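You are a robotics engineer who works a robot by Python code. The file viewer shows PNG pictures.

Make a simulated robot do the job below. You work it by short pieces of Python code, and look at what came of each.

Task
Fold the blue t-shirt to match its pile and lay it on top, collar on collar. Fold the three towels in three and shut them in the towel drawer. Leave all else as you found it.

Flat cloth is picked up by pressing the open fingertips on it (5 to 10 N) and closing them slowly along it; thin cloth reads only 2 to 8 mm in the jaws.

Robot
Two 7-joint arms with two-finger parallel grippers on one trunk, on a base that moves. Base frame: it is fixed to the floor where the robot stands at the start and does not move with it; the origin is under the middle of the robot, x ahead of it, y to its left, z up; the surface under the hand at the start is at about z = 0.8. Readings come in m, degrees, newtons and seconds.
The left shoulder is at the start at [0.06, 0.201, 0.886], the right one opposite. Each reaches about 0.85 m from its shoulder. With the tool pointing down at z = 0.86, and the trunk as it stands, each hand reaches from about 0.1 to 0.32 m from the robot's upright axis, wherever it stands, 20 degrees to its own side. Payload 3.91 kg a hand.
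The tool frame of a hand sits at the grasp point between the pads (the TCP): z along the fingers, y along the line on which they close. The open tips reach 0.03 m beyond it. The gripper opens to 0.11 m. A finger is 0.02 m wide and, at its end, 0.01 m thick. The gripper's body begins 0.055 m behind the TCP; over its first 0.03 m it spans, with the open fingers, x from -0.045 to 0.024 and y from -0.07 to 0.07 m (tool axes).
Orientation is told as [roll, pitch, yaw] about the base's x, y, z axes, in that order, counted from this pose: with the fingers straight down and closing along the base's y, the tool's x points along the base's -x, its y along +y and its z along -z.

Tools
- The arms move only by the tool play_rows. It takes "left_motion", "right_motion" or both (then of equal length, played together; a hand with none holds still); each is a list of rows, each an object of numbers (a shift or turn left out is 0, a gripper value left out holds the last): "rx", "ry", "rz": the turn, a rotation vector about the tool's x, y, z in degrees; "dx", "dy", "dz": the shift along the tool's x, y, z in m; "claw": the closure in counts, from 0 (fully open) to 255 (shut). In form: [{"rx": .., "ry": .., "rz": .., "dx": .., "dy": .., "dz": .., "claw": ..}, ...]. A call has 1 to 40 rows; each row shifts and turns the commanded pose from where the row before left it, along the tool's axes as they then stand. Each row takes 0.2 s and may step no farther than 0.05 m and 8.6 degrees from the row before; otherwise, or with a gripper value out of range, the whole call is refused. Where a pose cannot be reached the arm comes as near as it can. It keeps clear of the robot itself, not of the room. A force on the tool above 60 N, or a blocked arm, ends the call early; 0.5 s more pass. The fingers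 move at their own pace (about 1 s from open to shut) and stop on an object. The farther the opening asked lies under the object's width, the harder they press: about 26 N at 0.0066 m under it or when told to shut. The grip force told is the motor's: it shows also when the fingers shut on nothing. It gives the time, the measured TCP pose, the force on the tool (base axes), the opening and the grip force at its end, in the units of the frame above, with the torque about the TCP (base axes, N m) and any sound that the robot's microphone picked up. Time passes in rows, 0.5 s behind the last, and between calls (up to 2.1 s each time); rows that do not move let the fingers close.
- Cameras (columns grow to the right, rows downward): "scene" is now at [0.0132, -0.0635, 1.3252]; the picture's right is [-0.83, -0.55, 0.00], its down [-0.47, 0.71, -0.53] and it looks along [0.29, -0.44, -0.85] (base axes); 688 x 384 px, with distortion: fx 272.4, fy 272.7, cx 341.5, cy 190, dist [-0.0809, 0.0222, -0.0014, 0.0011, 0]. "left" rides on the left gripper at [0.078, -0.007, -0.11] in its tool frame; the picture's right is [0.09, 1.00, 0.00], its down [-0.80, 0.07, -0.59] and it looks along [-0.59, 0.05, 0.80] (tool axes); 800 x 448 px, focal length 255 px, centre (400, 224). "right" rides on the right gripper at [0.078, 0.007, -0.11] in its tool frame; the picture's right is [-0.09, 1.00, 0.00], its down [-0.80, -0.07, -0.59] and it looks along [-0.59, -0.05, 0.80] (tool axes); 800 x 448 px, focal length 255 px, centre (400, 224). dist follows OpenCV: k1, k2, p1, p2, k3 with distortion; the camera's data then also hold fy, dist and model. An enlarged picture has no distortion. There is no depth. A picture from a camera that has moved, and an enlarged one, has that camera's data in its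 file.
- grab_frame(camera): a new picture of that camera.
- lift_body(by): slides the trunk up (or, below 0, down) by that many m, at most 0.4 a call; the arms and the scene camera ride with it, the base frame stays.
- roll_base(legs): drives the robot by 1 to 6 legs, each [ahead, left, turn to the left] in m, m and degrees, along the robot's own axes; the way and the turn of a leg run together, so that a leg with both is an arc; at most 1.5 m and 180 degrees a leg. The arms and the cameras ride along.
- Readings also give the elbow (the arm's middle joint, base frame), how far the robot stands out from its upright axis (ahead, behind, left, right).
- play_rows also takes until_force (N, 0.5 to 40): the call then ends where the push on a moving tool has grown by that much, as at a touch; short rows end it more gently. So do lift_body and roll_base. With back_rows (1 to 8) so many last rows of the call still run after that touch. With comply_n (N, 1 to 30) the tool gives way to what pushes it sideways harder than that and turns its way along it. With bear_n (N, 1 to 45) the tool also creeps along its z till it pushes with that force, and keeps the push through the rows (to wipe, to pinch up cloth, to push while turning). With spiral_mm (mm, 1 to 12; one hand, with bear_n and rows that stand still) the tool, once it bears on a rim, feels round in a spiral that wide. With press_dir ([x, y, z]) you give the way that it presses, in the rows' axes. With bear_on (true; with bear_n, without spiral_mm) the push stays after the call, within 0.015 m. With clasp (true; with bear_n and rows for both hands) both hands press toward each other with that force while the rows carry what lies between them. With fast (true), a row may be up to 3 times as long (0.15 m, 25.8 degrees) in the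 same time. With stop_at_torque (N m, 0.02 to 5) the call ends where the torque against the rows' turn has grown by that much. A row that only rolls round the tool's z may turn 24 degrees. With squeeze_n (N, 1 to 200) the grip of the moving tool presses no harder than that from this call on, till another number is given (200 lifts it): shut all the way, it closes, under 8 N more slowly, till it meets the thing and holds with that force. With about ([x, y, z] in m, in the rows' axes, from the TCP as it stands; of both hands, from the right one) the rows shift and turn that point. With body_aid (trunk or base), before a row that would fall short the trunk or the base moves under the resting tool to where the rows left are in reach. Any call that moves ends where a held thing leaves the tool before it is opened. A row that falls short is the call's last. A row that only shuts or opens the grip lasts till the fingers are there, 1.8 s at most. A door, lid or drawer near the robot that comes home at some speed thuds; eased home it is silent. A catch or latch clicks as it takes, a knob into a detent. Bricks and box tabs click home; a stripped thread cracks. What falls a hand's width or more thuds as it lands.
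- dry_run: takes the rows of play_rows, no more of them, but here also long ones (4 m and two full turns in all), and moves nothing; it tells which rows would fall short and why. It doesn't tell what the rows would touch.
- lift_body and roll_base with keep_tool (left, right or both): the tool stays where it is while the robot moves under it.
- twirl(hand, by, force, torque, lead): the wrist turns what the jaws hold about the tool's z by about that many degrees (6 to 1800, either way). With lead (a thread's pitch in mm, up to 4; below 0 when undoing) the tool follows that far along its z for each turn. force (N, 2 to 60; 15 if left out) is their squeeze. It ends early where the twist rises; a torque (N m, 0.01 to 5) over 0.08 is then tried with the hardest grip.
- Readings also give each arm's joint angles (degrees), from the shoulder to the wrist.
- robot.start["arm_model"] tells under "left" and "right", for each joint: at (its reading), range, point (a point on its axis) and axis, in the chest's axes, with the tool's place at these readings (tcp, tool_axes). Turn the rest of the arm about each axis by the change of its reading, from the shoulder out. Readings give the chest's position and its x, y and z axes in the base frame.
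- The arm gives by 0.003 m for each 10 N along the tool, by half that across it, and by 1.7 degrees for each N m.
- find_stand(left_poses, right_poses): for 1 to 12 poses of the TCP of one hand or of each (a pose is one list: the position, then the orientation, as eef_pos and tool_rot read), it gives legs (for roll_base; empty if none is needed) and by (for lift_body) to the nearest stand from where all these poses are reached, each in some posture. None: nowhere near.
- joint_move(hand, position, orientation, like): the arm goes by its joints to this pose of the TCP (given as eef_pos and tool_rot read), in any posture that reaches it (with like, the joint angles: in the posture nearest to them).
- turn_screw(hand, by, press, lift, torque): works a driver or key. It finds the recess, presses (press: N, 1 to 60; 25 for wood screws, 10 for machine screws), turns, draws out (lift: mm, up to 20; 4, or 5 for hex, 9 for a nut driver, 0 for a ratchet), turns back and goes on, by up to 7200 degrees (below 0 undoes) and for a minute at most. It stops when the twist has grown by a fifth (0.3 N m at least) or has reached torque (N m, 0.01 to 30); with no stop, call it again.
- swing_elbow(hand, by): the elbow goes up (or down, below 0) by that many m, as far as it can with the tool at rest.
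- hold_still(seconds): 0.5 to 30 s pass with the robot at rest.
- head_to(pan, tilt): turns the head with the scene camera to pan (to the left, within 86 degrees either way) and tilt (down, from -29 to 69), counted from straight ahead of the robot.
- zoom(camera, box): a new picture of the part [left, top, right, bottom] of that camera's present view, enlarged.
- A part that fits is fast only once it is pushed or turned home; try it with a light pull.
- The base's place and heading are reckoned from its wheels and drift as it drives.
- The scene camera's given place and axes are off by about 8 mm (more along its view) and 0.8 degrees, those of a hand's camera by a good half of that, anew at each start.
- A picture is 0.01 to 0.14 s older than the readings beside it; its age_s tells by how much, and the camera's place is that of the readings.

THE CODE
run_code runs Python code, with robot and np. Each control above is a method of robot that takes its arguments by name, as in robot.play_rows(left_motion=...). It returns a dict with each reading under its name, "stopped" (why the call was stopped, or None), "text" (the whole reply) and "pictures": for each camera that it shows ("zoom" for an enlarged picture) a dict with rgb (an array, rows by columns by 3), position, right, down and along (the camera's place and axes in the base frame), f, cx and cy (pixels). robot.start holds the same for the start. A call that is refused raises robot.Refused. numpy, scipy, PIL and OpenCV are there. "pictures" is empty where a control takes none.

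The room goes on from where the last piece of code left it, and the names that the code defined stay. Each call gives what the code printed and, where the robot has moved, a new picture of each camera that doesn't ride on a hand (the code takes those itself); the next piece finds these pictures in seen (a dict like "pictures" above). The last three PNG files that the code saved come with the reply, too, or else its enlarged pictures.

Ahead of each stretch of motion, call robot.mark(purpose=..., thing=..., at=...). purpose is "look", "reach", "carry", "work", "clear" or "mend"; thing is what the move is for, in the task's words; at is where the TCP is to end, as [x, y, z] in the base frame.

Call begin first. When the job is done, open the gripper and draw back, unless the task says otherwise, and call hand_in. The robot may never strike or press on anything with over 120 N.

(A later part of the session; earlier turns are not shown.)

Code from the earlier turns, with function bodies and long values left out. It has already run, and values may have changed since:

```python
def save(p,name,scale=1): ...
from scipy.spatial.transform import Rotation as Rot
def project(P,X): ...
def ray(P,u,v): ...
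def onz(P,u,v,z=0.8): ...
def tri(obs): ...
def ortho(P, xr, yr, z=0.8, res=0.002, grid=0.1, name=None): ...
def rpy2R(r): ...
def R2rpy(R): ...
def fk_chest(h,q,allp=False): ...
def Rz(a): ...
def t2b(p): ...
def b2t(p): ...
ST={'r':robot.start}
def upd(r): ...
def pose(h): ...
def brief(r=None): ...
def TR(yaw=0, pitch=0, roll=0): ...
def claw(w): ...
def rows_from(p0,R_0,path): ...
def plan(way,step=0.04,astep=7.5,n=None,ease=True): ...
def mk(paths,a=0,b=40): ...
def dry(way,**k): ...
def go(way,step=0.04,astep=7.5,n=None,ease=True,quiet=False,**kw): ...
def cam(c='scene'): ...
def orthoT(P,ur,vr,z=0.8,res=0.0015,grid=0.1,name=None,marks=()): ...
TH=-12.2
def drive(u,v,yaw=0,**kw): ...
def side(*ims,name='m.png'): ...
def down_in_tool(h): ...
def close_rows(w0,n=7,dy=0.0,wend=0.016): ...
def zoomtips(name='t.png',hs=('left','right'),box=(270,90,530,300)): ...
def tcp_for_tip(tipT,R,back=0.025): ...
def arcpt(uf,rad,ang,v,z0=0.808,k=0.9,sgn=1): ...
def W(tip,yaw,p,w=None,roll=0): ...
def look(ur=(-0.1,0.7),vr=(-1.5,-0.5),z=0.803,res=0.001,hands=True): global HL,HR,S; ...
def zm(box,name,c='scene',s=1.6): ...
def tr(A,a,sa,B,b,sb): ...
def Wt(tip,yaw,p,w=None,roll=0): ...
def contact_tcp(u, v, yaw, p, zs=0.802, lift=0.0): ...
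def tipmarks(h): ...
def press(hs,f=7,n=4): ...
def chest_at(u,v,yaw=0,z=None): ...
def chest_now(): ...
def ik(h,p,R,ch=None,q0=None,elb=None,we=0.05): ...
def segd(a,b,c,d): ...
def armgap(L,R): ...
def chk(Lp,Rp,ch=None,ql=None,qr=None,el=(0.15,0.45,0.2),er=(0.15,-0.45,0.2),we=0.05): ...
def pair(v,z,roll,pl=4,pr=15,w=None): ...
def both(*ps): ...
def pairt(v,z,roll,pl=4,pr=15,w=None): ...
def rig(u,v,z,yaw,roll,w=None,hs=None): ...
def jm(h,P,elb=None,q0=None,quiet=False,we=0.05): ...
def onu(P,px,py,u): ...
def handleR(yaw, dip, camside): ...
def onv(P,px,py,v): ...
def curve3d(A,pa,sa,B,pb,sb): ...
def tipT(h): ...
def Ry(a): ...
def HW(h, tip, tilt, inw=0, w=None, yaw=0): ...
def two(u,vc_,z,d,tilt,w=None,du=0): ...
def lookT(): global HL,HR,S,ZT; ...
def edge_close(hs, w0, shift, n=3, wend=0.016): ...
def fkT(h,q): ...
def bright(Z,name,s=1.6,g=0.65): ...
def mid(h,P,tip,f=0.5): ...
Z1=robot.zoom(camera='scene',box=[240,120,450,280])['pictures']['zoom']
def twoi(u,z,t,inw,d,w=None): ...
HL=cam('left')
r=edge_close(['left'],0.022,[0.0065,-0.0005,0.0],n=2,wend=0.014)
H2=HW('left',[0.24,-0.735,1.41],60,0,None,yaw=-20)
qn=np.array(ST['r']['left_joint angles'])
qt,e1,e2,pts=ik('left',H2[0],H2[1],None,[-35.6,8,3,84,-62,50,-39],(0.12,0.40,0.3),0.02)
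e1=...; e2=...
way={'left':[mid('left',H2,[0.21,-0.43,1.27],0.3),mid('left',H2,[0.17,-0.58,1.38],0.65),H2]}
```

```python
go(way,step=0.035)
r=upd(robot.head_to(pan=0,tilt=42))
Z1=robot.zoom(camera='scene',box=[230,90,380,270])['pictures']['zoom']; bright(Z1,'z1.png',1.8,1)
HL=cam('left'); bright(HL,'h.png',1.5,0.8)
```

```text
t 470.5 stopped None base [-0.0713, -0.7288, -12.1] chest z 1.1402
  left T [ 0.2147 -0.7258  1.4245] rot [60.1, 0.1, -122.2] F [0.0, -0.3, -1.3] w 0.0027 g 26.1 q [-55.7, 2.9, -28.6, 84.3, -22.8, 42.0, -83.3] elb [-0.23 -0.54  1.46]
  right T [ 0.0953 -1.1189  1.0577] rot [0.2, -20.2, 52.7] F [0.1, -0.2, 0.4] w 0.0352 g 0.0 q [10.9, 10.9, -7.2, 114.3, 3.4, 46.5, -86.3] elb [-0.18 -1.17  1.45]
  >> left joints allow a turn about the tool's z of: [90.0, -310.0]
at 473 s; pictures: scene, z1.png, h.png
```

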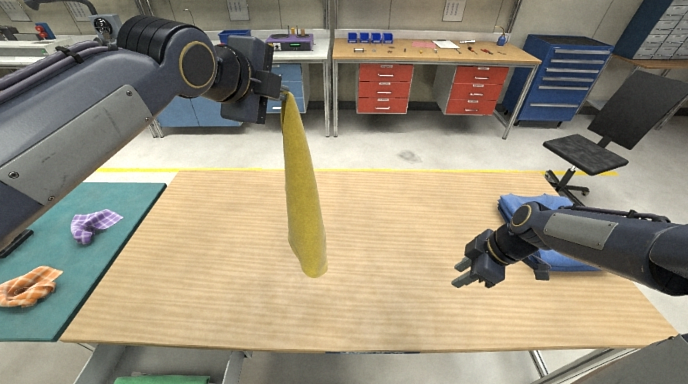

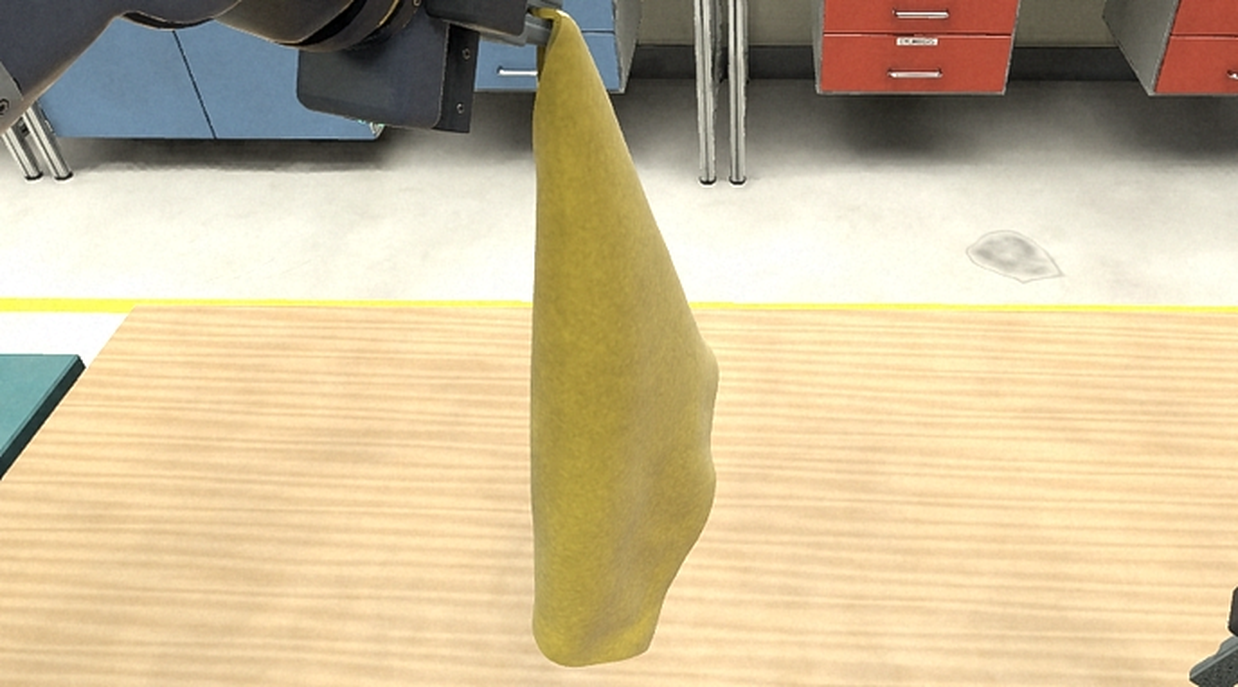

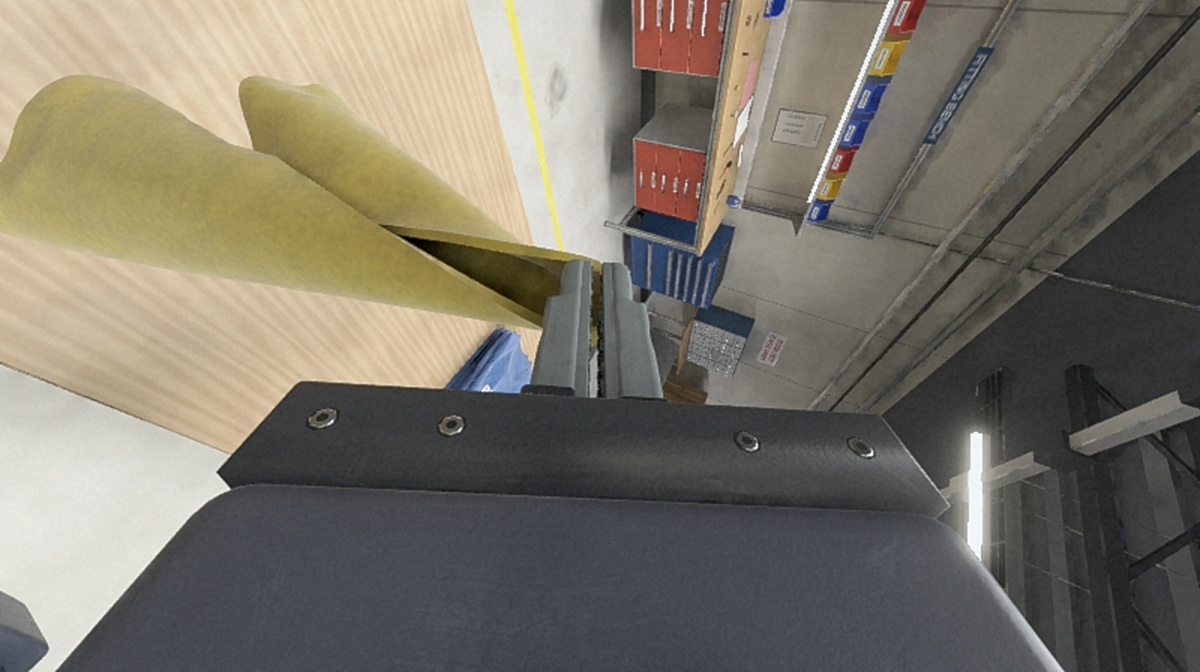

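```python
PRE=Wt([0.24,-0.93,1.17],88,75,0.028)
way={'right':[Wt([0.155,-1.04,1.10],74,44,0.03),PRE]}
robot.mark(purpose='reach',thing='yellow towel',at=np.asarray(PRE[0]).tolist())
go(way,step=0.04)
ZR=robot.zoom(camera='right',box=[290,0,530,260])['pictures']['zoom']; bright(ZR,'zr.png',1.8,0.85)
Z1=robot.zoom(camera='scene',box=[250,150,390,285])['pictures']['zoom']; bright(Z1,'z1.png',1.8,1)
```

```text
t 476.2 stopped None base [-0.0713, -0.7288, -12.1] chest z 1.1401
  left T [ 0.2149 -0.7259  1.4245] rot [60.1, 0.1, -122.2] F [0.0, -0.3, -1.5] w 0.0027 g 26.1 q [-55.8, 2.8, -28.6, 84.4, -23.0, 42.1, -83.1] elb [-0.23 -0.54  1.46]
  right T [ 0.239  -0.9596  1.178 ] rot [-0.4, -75.0, 76.2] F [0.1, 0.9, 0.3] w 0.0272 g 0.1 q [16.2, 36.7, 10.7, 81.6, 50.3, 75.8, -115.2] elb [-0.05 -1.19  1.38]
  >> right joints allow a turn about the tool's z of: [290.0, -60.0]
at 477 s; pictures: scene, zr.png, z1.png
```

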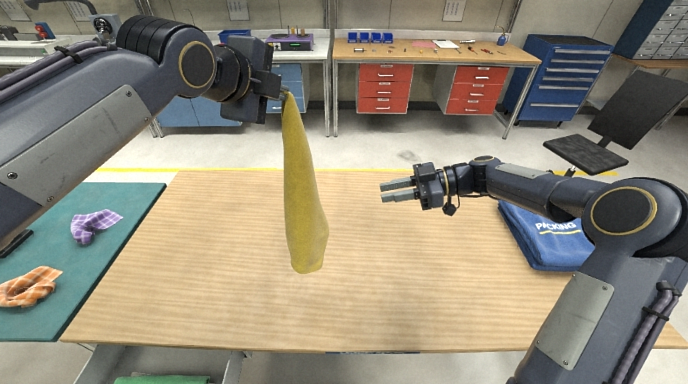

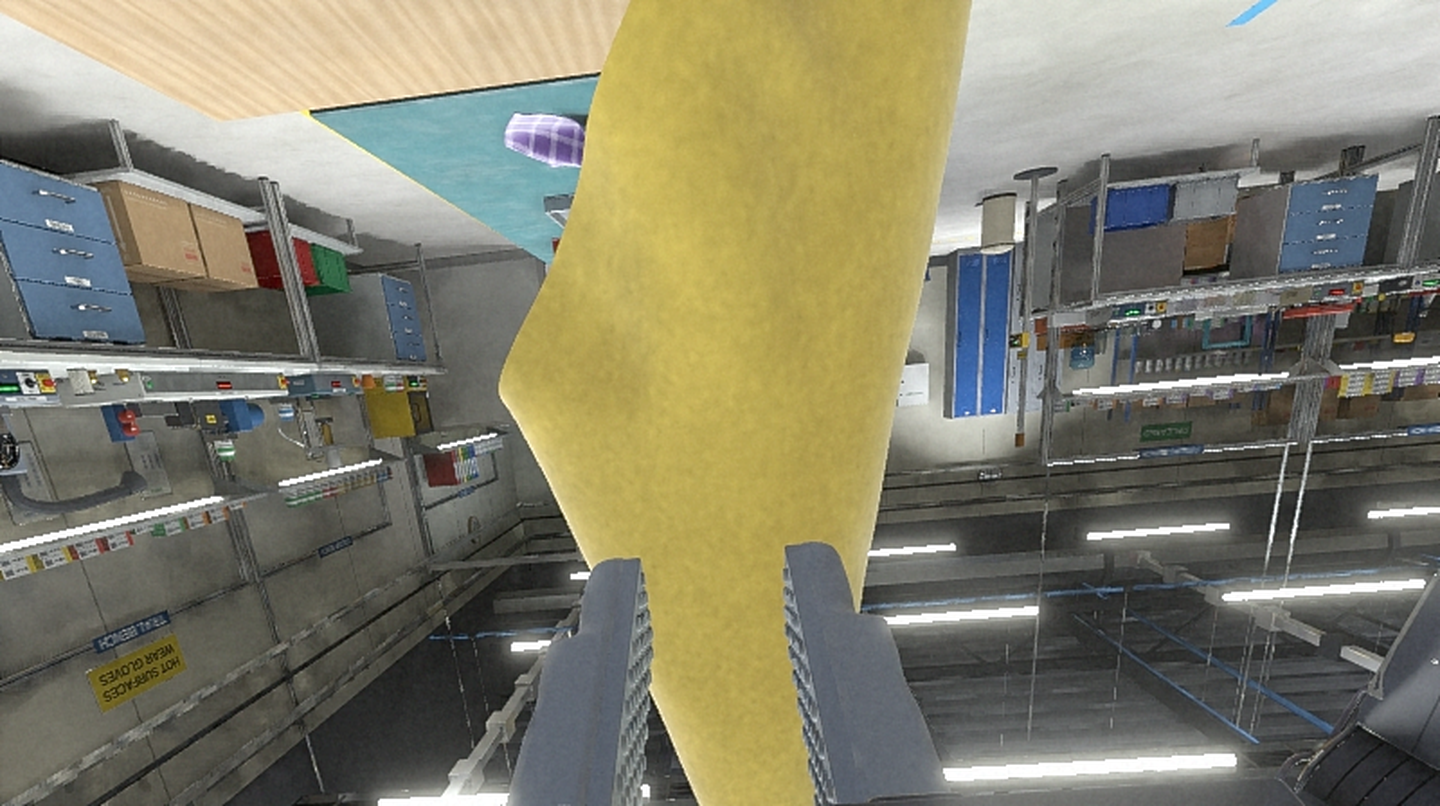

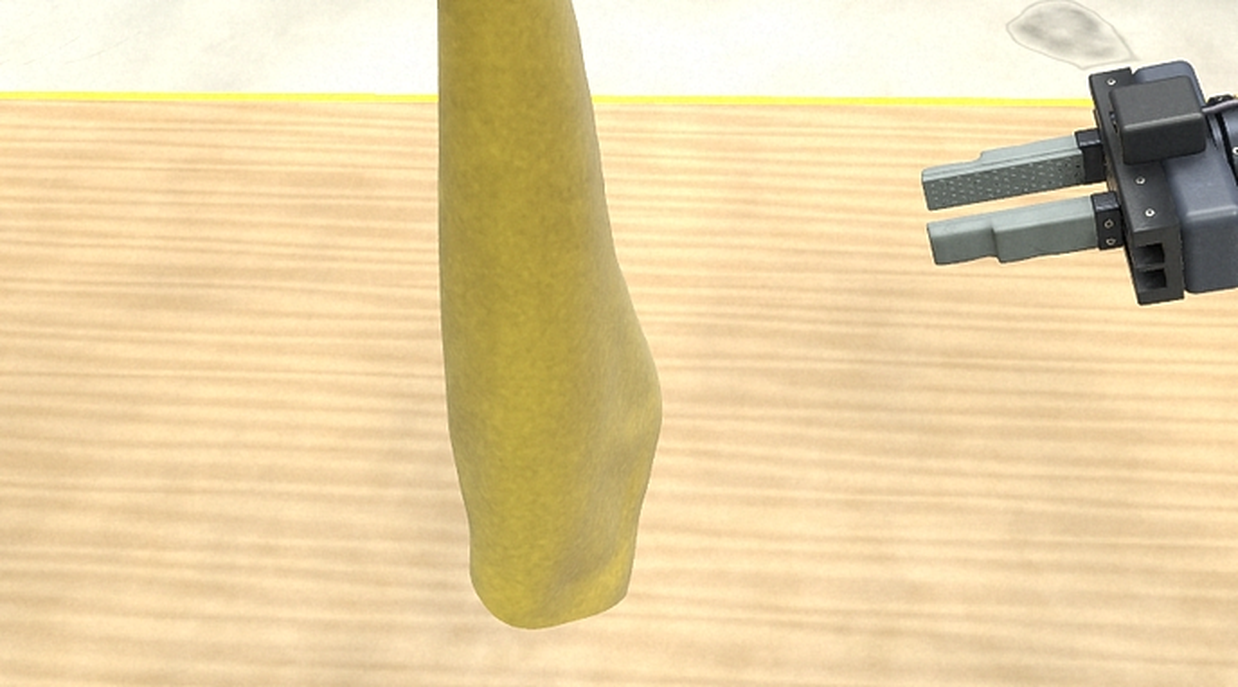

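```python
r=upd(robot.hold_still(seconds=1.5))
ZL=robot.zoom(camera='left',box=[0,0,440,246])['pictures']['zoom']; bright(ZL,'zl.png',1.8,0.75)
Z2=robot.zoom(camera='scene',box=[255,75,335,135])['pictures']['zoom']; bright(Z2,'z2.png',1.6,0.8)
HR=cam('right'); bright(HR,'h.png',1.6,0.85)
```

```text
at 482 s; pictures: scene, zl.png, z2.png, h.png
```

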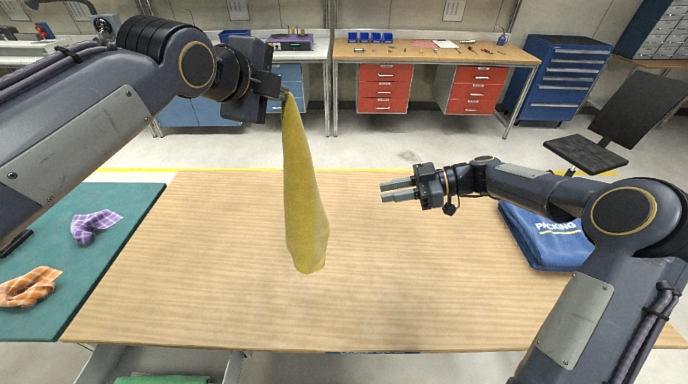

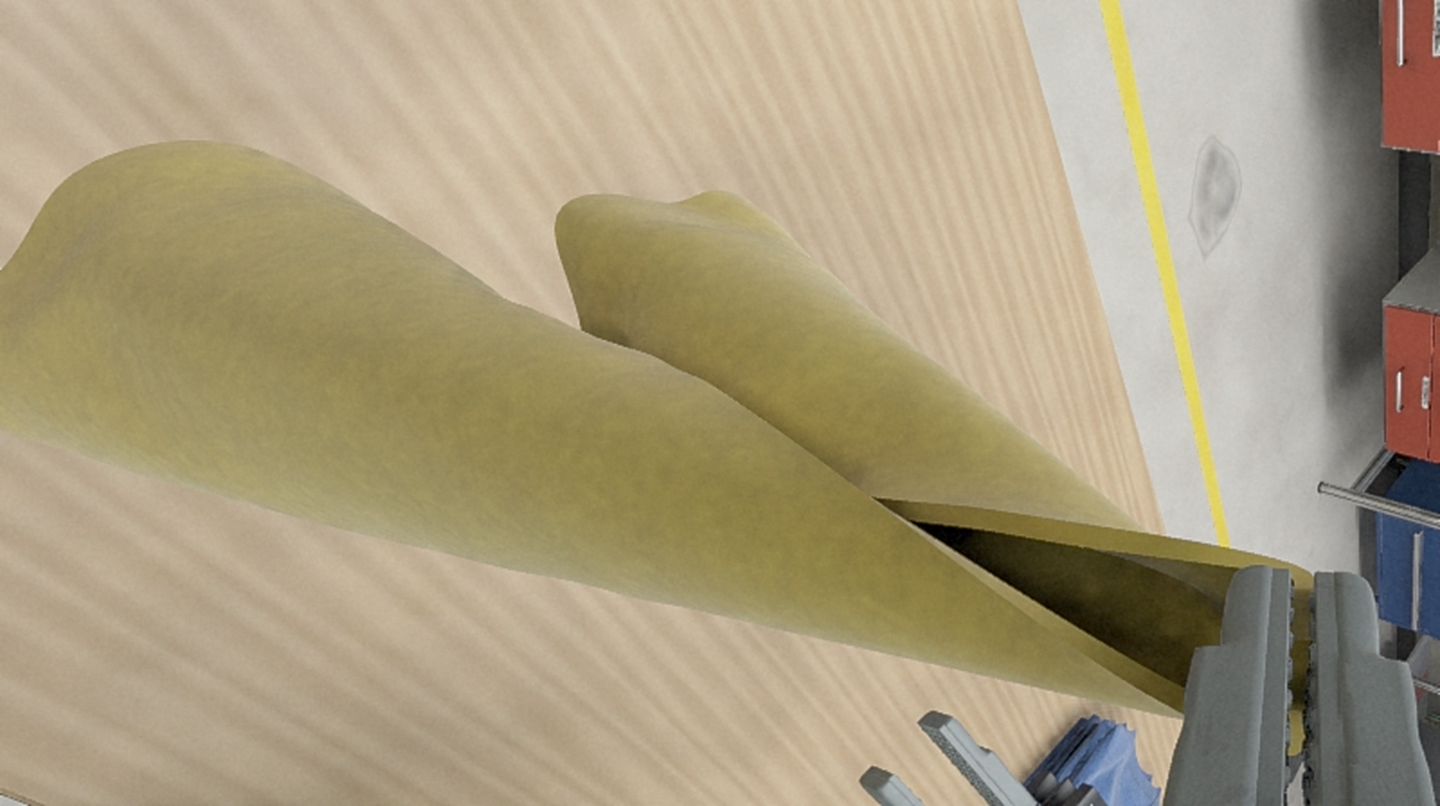

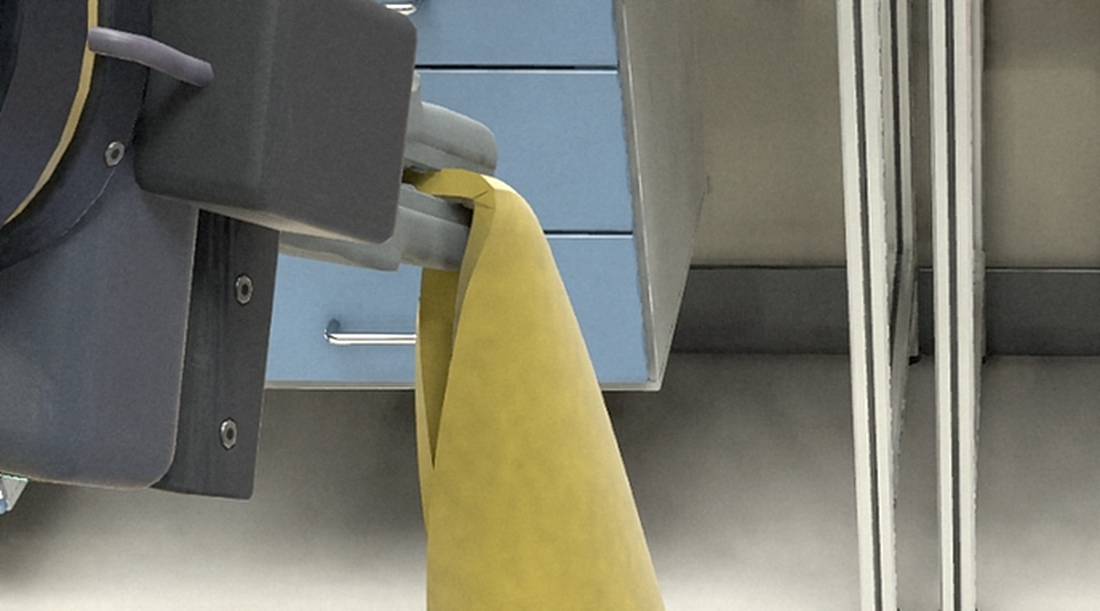

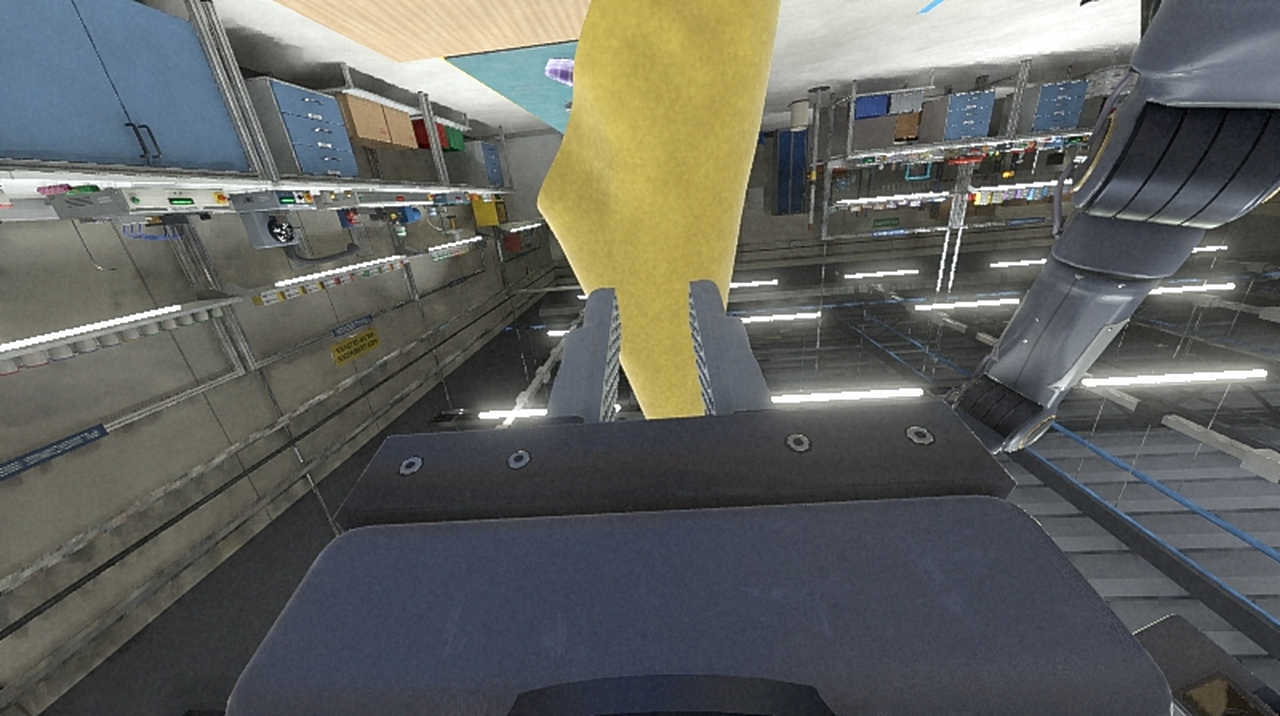

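```python
N=Wt([0.20,-0.75,1.37],82,-66)
way={'left':[mid('left',N,[0.22,-0.74,1.39],0.5),N]}
dry(way)
robot.mark(purpose='work',thing='yellow towel',at=np.asarray(N[0]).tolist())
go(way,step=0.03,astep=6.5)
r=upd(robot.hold_still(seconds=1.5))
Z1=robot.zoom(camera='scene',box=[230,95,390,285])['pictures']['zoom']; bright(Z1,'z1.png',1.8,1)
HR=cam('right'); bright(HR,'h.png',1.6,0.85)
HL=cam('left'); bright(HL,'hl.png',1.6,0.85)
```

```text
rows 22 left hand would fall short: row 16, 17, 18, 19, 20, 21, 22 (row 16: joint 3, 7 at its end (1 is at the shoulder); short by 0.001 m and 5.0 degrees; another posture of the arm reaches the last pose; with body_aid the robot looks for a place from which the rows are in reach)
t 488.4 stopped None base [-0.0713, -0.7288, -12.1] chest z 1.1379
  left T [ 0.2013 -0.7166  1.3881] rot [60.2, 62.8, 153.4] F [-0.6, -0.2, -1.2] w 0.0027 g 26.1 q [26.3, 80.0, 146.3, 77.0, -74.6, 91.1, -172.1] elb [ 0.06 -0.48  1.14]
  right T [ 0.2383 -0.9589  1.1782] rot [-0.5, -74.9, 76.3] F [0.1, 0.8, 0.4] w 0.0272 g 0.1 q [16.2, 36.3, 10.7, 81.8, 50.4, 75.8, -115.0] elb [-0.05 -1.19  1.38]
  >> left hand out of reach, approached as far as the arm can: row 18 (row 18: joint 3, 7 at its end (1 is at the shoulder); short by 0.001 m and 4.0 degrees) | left joints allow a turn about the tool's z of: [0.0, -360.0]
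at 490 s; pictures: scene, z1.png, h.png, hl.png
```

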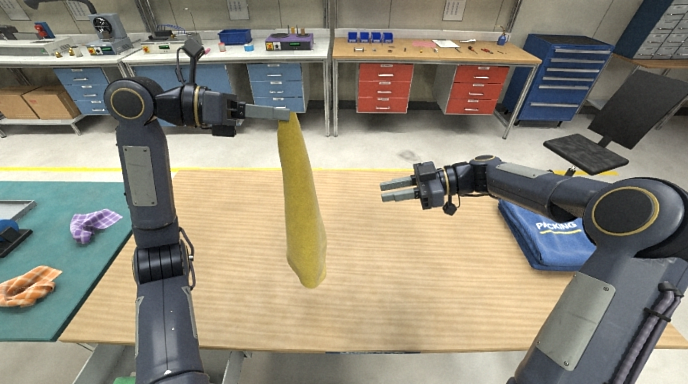

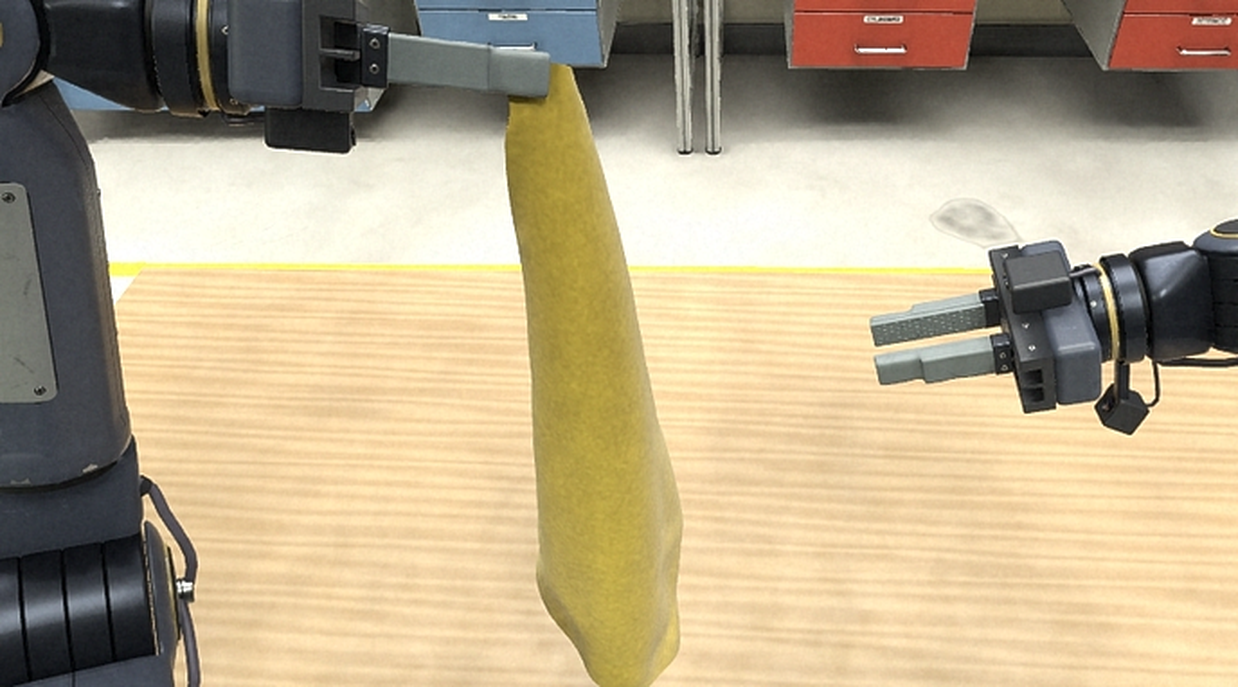

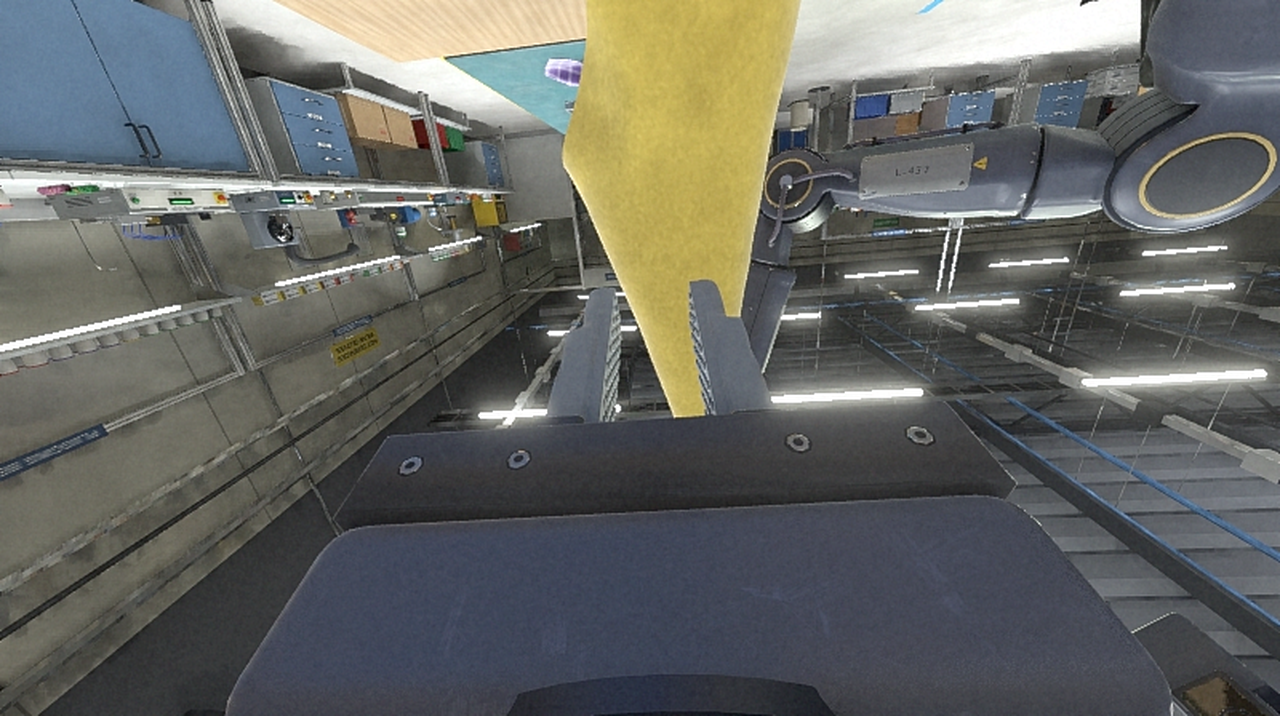

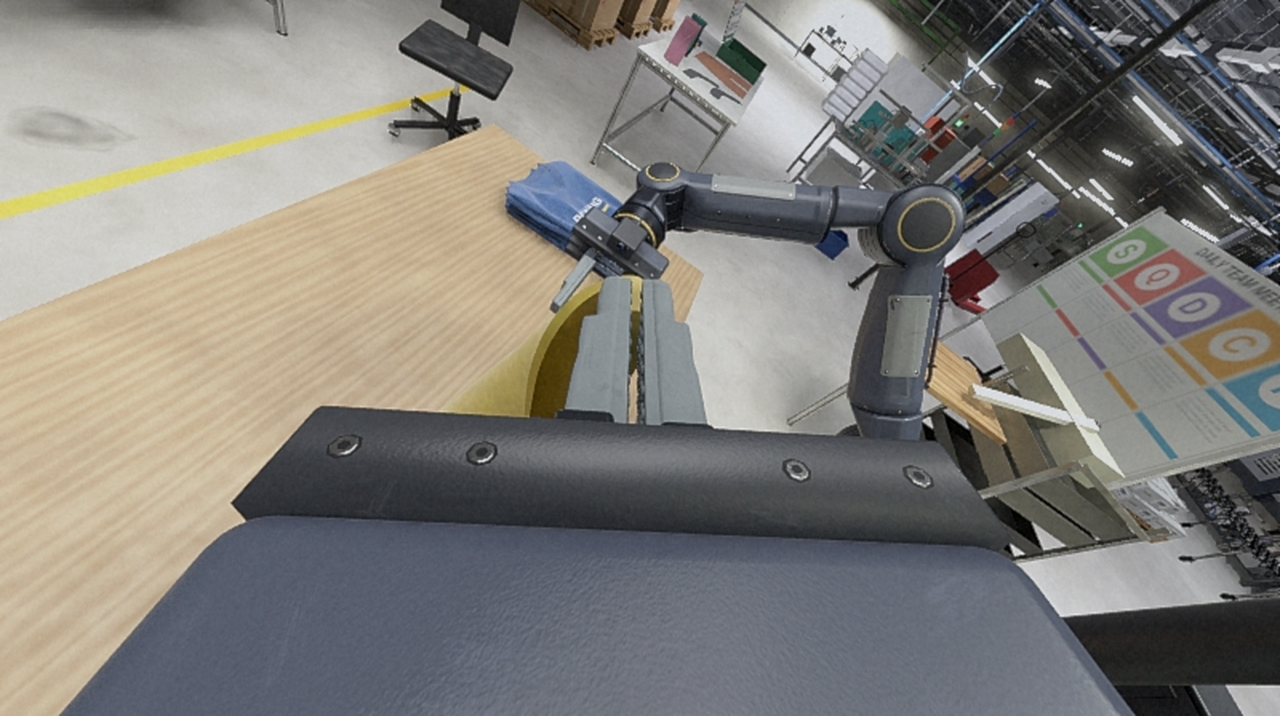

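```python
p,R=pose('left'); print('z',(Rz(TH).T@R[:,2]).round(2),'x',(Rz(TH).T@R[:,0]).round(2),tipT('left'))
def yawed(h,a,tip,R0_=None):
    R=Rz(a)@(pose(h)[1] if R0_ is None else R0_); return (tcp_for_tip(tip,R,0.03),R,None)
for a in (100,120,140):
    P=yawed('left',a,[0.25,-0.72,1.37])
    for q0 in ([-35,8,3,84,-62,50,-100],ST['r']['left_joint angles']):
        q,e1,e2,pts=ik('left',P[0],P[1],None,q0,(0.12,0.45,0.2),0.03); print(a,q.round(0),round(e1,4),round(e2,1),b2t(pts[1]).round(2))
way={'left':[yawed('left',60,[0.23,-0.73,1.37]),yawed('left',120,[0.25,-0.72,1.37])]}
dry(way)
```

```text
z [ 0.21 -0.95 -0.23] x [ 0.44 -0.11  0.89] [ 0.20838593 -0.74541687  1.38130581]
100 [   5.   27.   64.   97. -110.   89.  -67.] 0.0 0.0 [-0.09 -0.52  1.42]
100 [   8.   31.   71.   97. -114.   93.  -69.] 0.0 0.0 [-0.07 -0.52  1.4 ]
120 [ -16.   35.   46.   82. -111.  107.  -63.] 0.0 0.0 [-0.05 -0.59  1.42]
120 [ -12.   38.   54.   82. -116.  111.  -65.] 0.0 0.0 [-0.03 -0.59  1.4 ]
140 [ -34.   44.   19.   62. -103.  115.  -62.] 0.0 0.0 [-0.04 -0.68  1.41]
140 [ -34.   44.   19.   62. -103.  115.  -62.] 0.0 0.0 [-0.04 -0.68  1.41]
rows 19 every row is in reach
at 490 s; pictures: scene
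```

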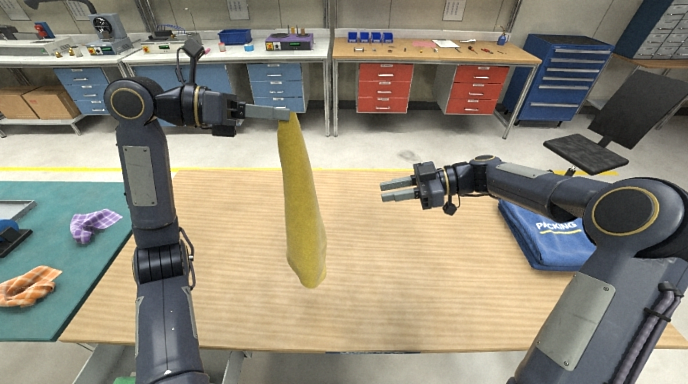

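```python
p,R=pose('left')
def tipdown(R,a):
    ax=np.cross(R[:,2],[0,0,-1.]); ax/=np.linalg.norm(ax); return Rot.from_rotvec(ax*np.radians(a)).as_matrix()@R
way={'left':[yawed('left',55,[0.24,-0.72,1.375],tipdown(R,8)),yawed('left',110,[0.27,-0.70,1.37],tipdown(R,20))]}
paths=plan(way,0.03,6.5); t=robot.dry_run(**mk(paths))['text']; print(t)
if 'every row' in t:
    go(way,step=0.03,astep=6.5)
    r=upd(robot.hold_still(seconds=1.0))
    Z1=robot.zoom(camera='scene',box=[200,95,360,285])['pictures']['zoom']; bright(Z1,'z1.png',1.8,0.85)
    HR=cam('right'); bright(HR,'h.png',1.6,0.85)
```

```text
every row is in reach
t 494.5 stopped None base [-0.0713, -0.7288, -12.1] chest z 1.1396
  left T [ 0.249  -0.7141  1.3862] rot [32.1, 50.1, -120.2] F [0.3, -0.5, -1.4] w 0.0027 g 26.3 q [-0.4, 36.5, 68.4, 73.0, -102.6, 103.6, -80.3] elb [-0.04 -0.55  1.4 ]
  right T [ 0.2389 -0.9599  1.1778] rot [-0.4, -75.0, 76.2] F [0.3, 0.9, 0.8] w 0.0272 g 0.1 q [16.2, 36.6, 10.7, 81.7, 50.3, 75.8, -115.1] elb [-0.05 -1.19  1.38]
  >> left joints allow a turn about the tool's z of: [90.0, -250.0]
at 496 s; pictures: scene, z1.png, h.png
```

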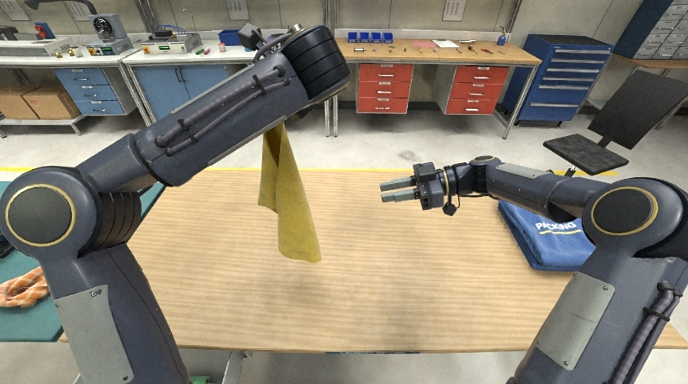

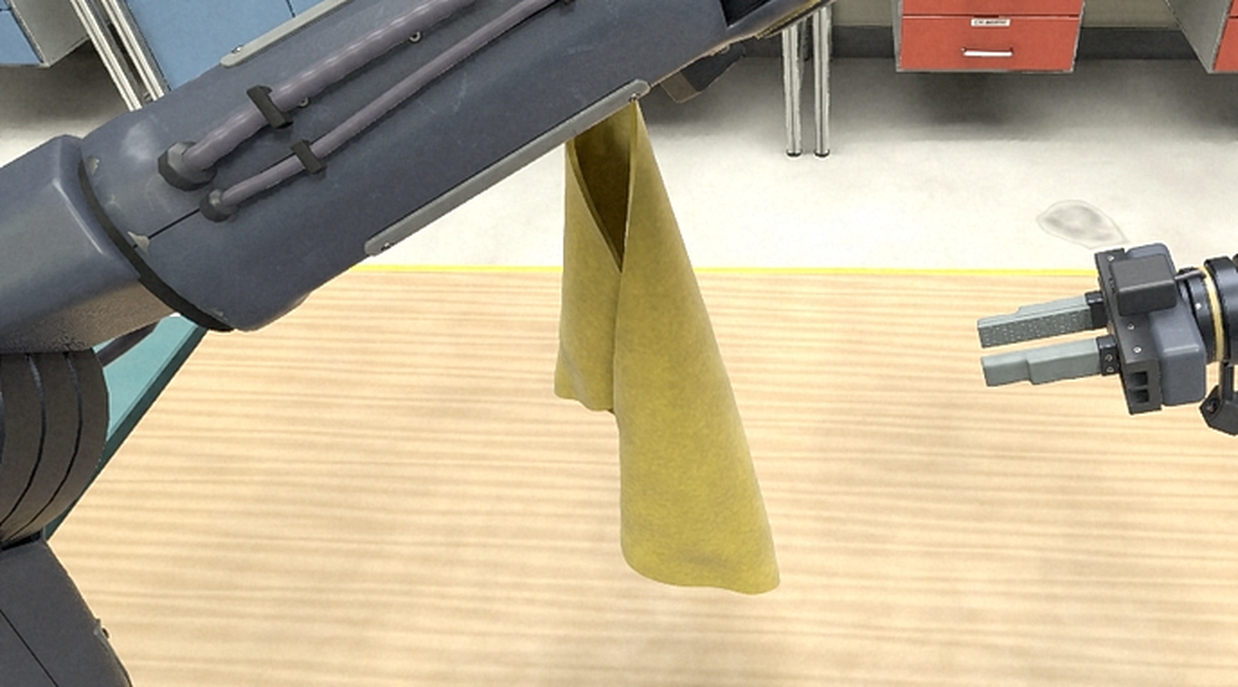

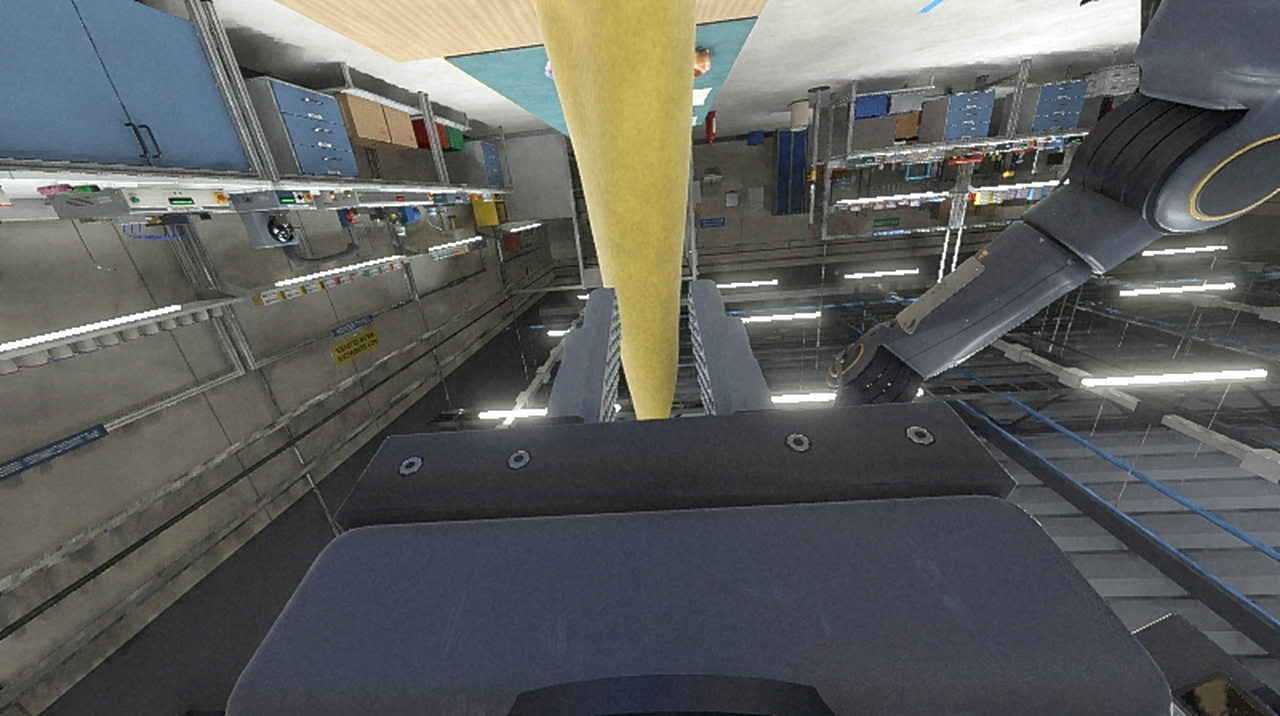

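```python
for px in [(568,142),(590,200),(620,272),(556,395),(612,412),(637,100),(625,550)]:
    print(px,[onu(Z1,px[0]/1.8,px[1]/1.8,u).round(3) for u in (0.24,0.27)])
PRE=Wt([0.195,-0.785,1.25],58,88,0.026)
way={'right':[Wt([0.20,-0.86,1.215],72,82,0.026),PRE]}
t=robot.dry_run(**mk(plan(way)))['text']; print(t)
if 'every row' in t:
    robot.mark(purpose='reach',thing='yellow towel',at=np.asarray(PRE[0]).tolist())
    go(way,step=0.035)
    Z1=robot.zoom(camera='scene',box=[235,115,345,225])['pictures']['zoom']; bright(Z1,'z1.png',1.8,0.8)
    HR=cam('right'); bright(HR,'h.png',1.6,0.8)
    ZR=robot.zoom(camera='right',box=[290,0,530,260])['pictures']['zoom']; bright(ZR,'zr.png',1.8,0.75)
```

```text
(568, 142) [array([ 0.24 , -0.687,  1.325]), array([ 0.27 , -0.677,  1.308])]
(590, 200) [array([ 0.24 , -0.692,  1.286]), array([ 0.27 , -0.683,  1.267])]
(620, 272) [array([ 0.24 , -0.701,  1.233]), array([ 0.27 , -0.692,  1.209])]
(556, 395) [array([ 0.24 , -0.639,  1.123]), array([ 0.27 , -0.626,  1.093])]
(612, 412) [array([ 0.24 , -0.676,  1.106]), array([ 0.27 , -0.665,  1.075])]
(637, 100) [array([ 0.24 , -0.729,  1.351]), array([ 0.27 , -0.722,  1.335])]
(625, 550) [array([ 0.24, -0.66,  0.94]), array([ 0.27 , -0.648,  0.898])]
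every row is in reach
t 499.1 stopped None base [-0.0713, -0.7288, -12.1] chest z 1.1396
  left T [ 0.249  -0.7135  1.3863] rot [32.1, 50.0, -120.3] F [0.2, -0.5, -1.0] w 0.0027 g 25.9 q [-0.4, 36.6, 68.5, 72.9, -102.6, 103.5, -80.4] elb [-0.04 -0.55  1.4 ]
  right T [ 0.1786 -0.8085  1.2496] rot [-5.2, -87.7, 50.8] F [0.1, 0.5, 0.4] w 0.0272 g 0.1 q [4.4, 20.7, 26.0, 118.1, 119.9, 34.5, -158.9] elb [-0.12 -1.16  1.43]
  >> right joints allow a turn about the tool's z of: [360.0, -20.0]
at 500 s; pictures: scene, z1.png, h.png, zr.png
```

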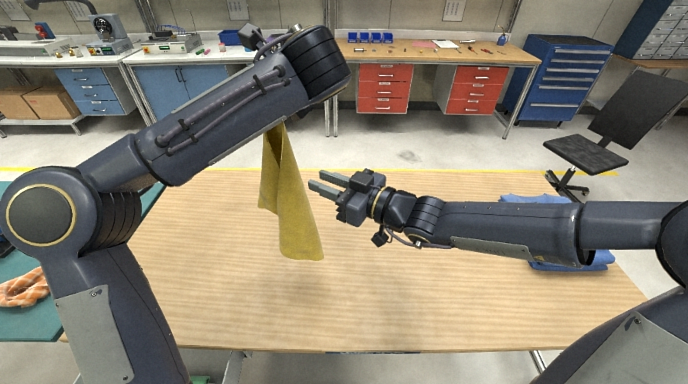

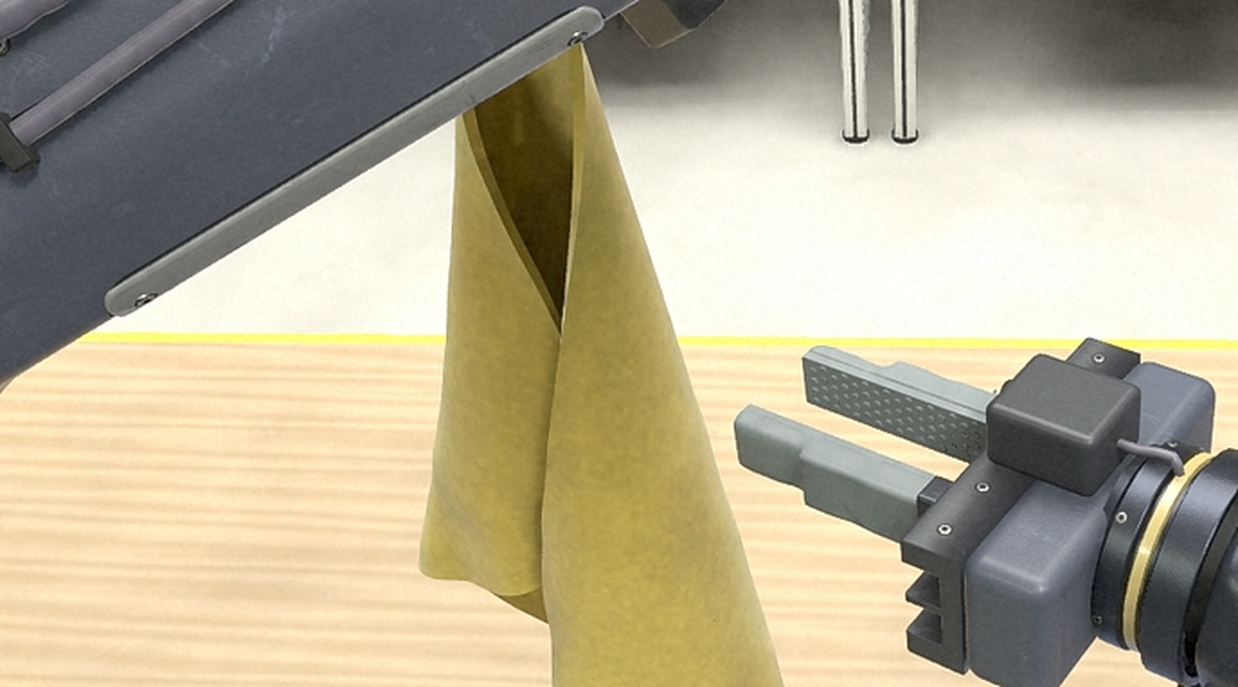

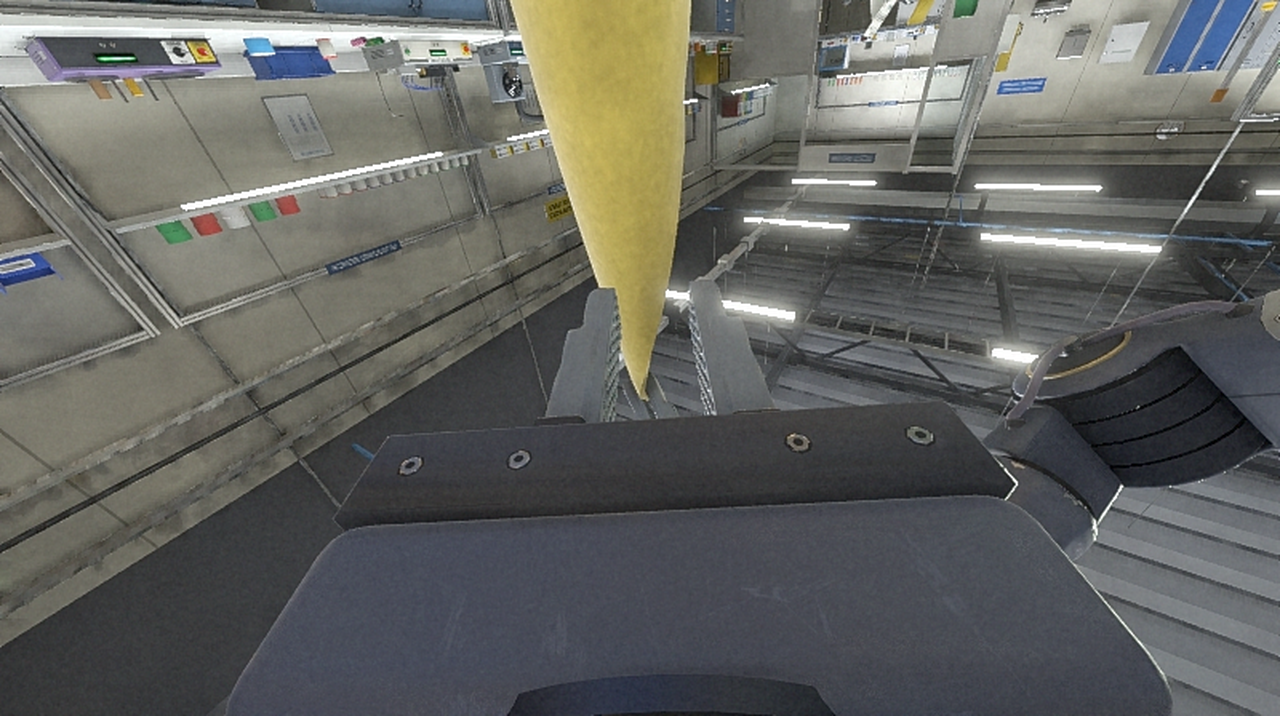

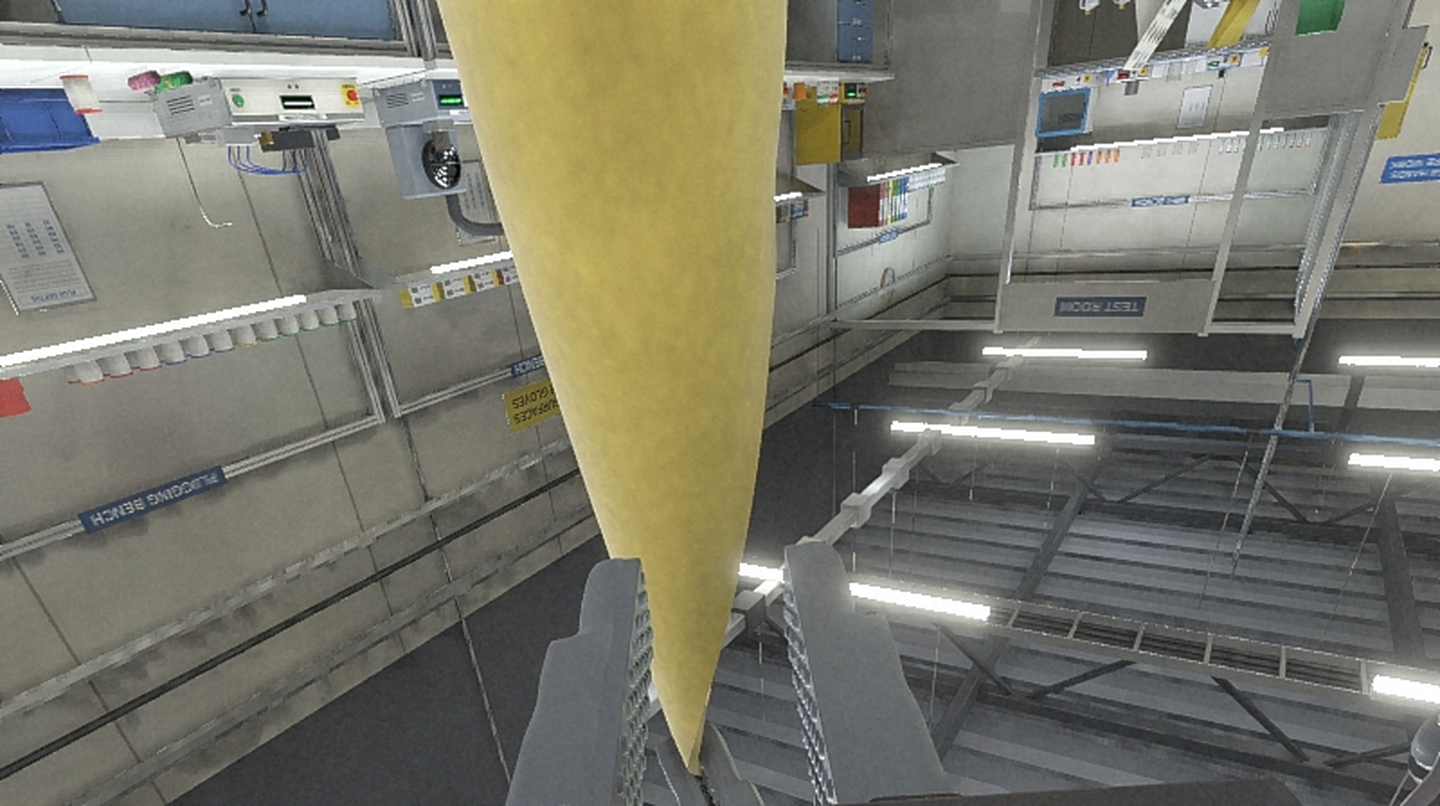

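```python
p,R=pose('left'); print('z',(Rz(TH).T@R[:,2]).round(2),'x',(Rz(TH).T@R[:,0]).round(2))
for a,td,tip in ((45,15,[0.25,-0.68,1.36]),(45,25,[0.23,-0.68,1.35]),(50,30,[0.22,-0.68,1.34]),(45,0,[0.25,-0.62,1.36])):
    P=yawed('left',a,tip,tipdown(R,td))
    q,e1,e2,pts=ik('left',P[0],P[1],None,None,(0.12,0.35,0.3),0.03); print(a,td,q.round(0),round(e1,4),round(e2,1),b2t(pts[1]).round(2),b2t(pts[2]).round(2))
    print(robot.dry_run(**mk(plan({'left':[P]})))['text'])
```

```text
z [ 0.71  0.45 -0.54] x [0.2  0.61 0.77]
45 15 [-41.  50. -28.  25. -44. 115. -77.] 0.0 0.0 [-0.04 -0.73  1.4 ] [ 0.22 -0.83  1.53]
every row is in reach
45 25 [-41.  44. -24.  32. -38. 115. -73.] 0.0 0.0 [-0.06 -0.7   1.42] [ 0.2  -0.8   1.55]
every row is in reach
50 30 [-44.  45. -39.  33. -23. 115. -71.] 0.0 0.0 [-0.07 -0.71  1.42] [ 0.21 -0.79  1.55]
every row is in reach
45 0 [-27.  41.  12.  48. -84. 115. -66.] 0.0 0.0 [-0.04 -0.64  1.42] [ 0.21 -0.81  1.49]
every row is in reach
at 500 s; pictures: scene
```

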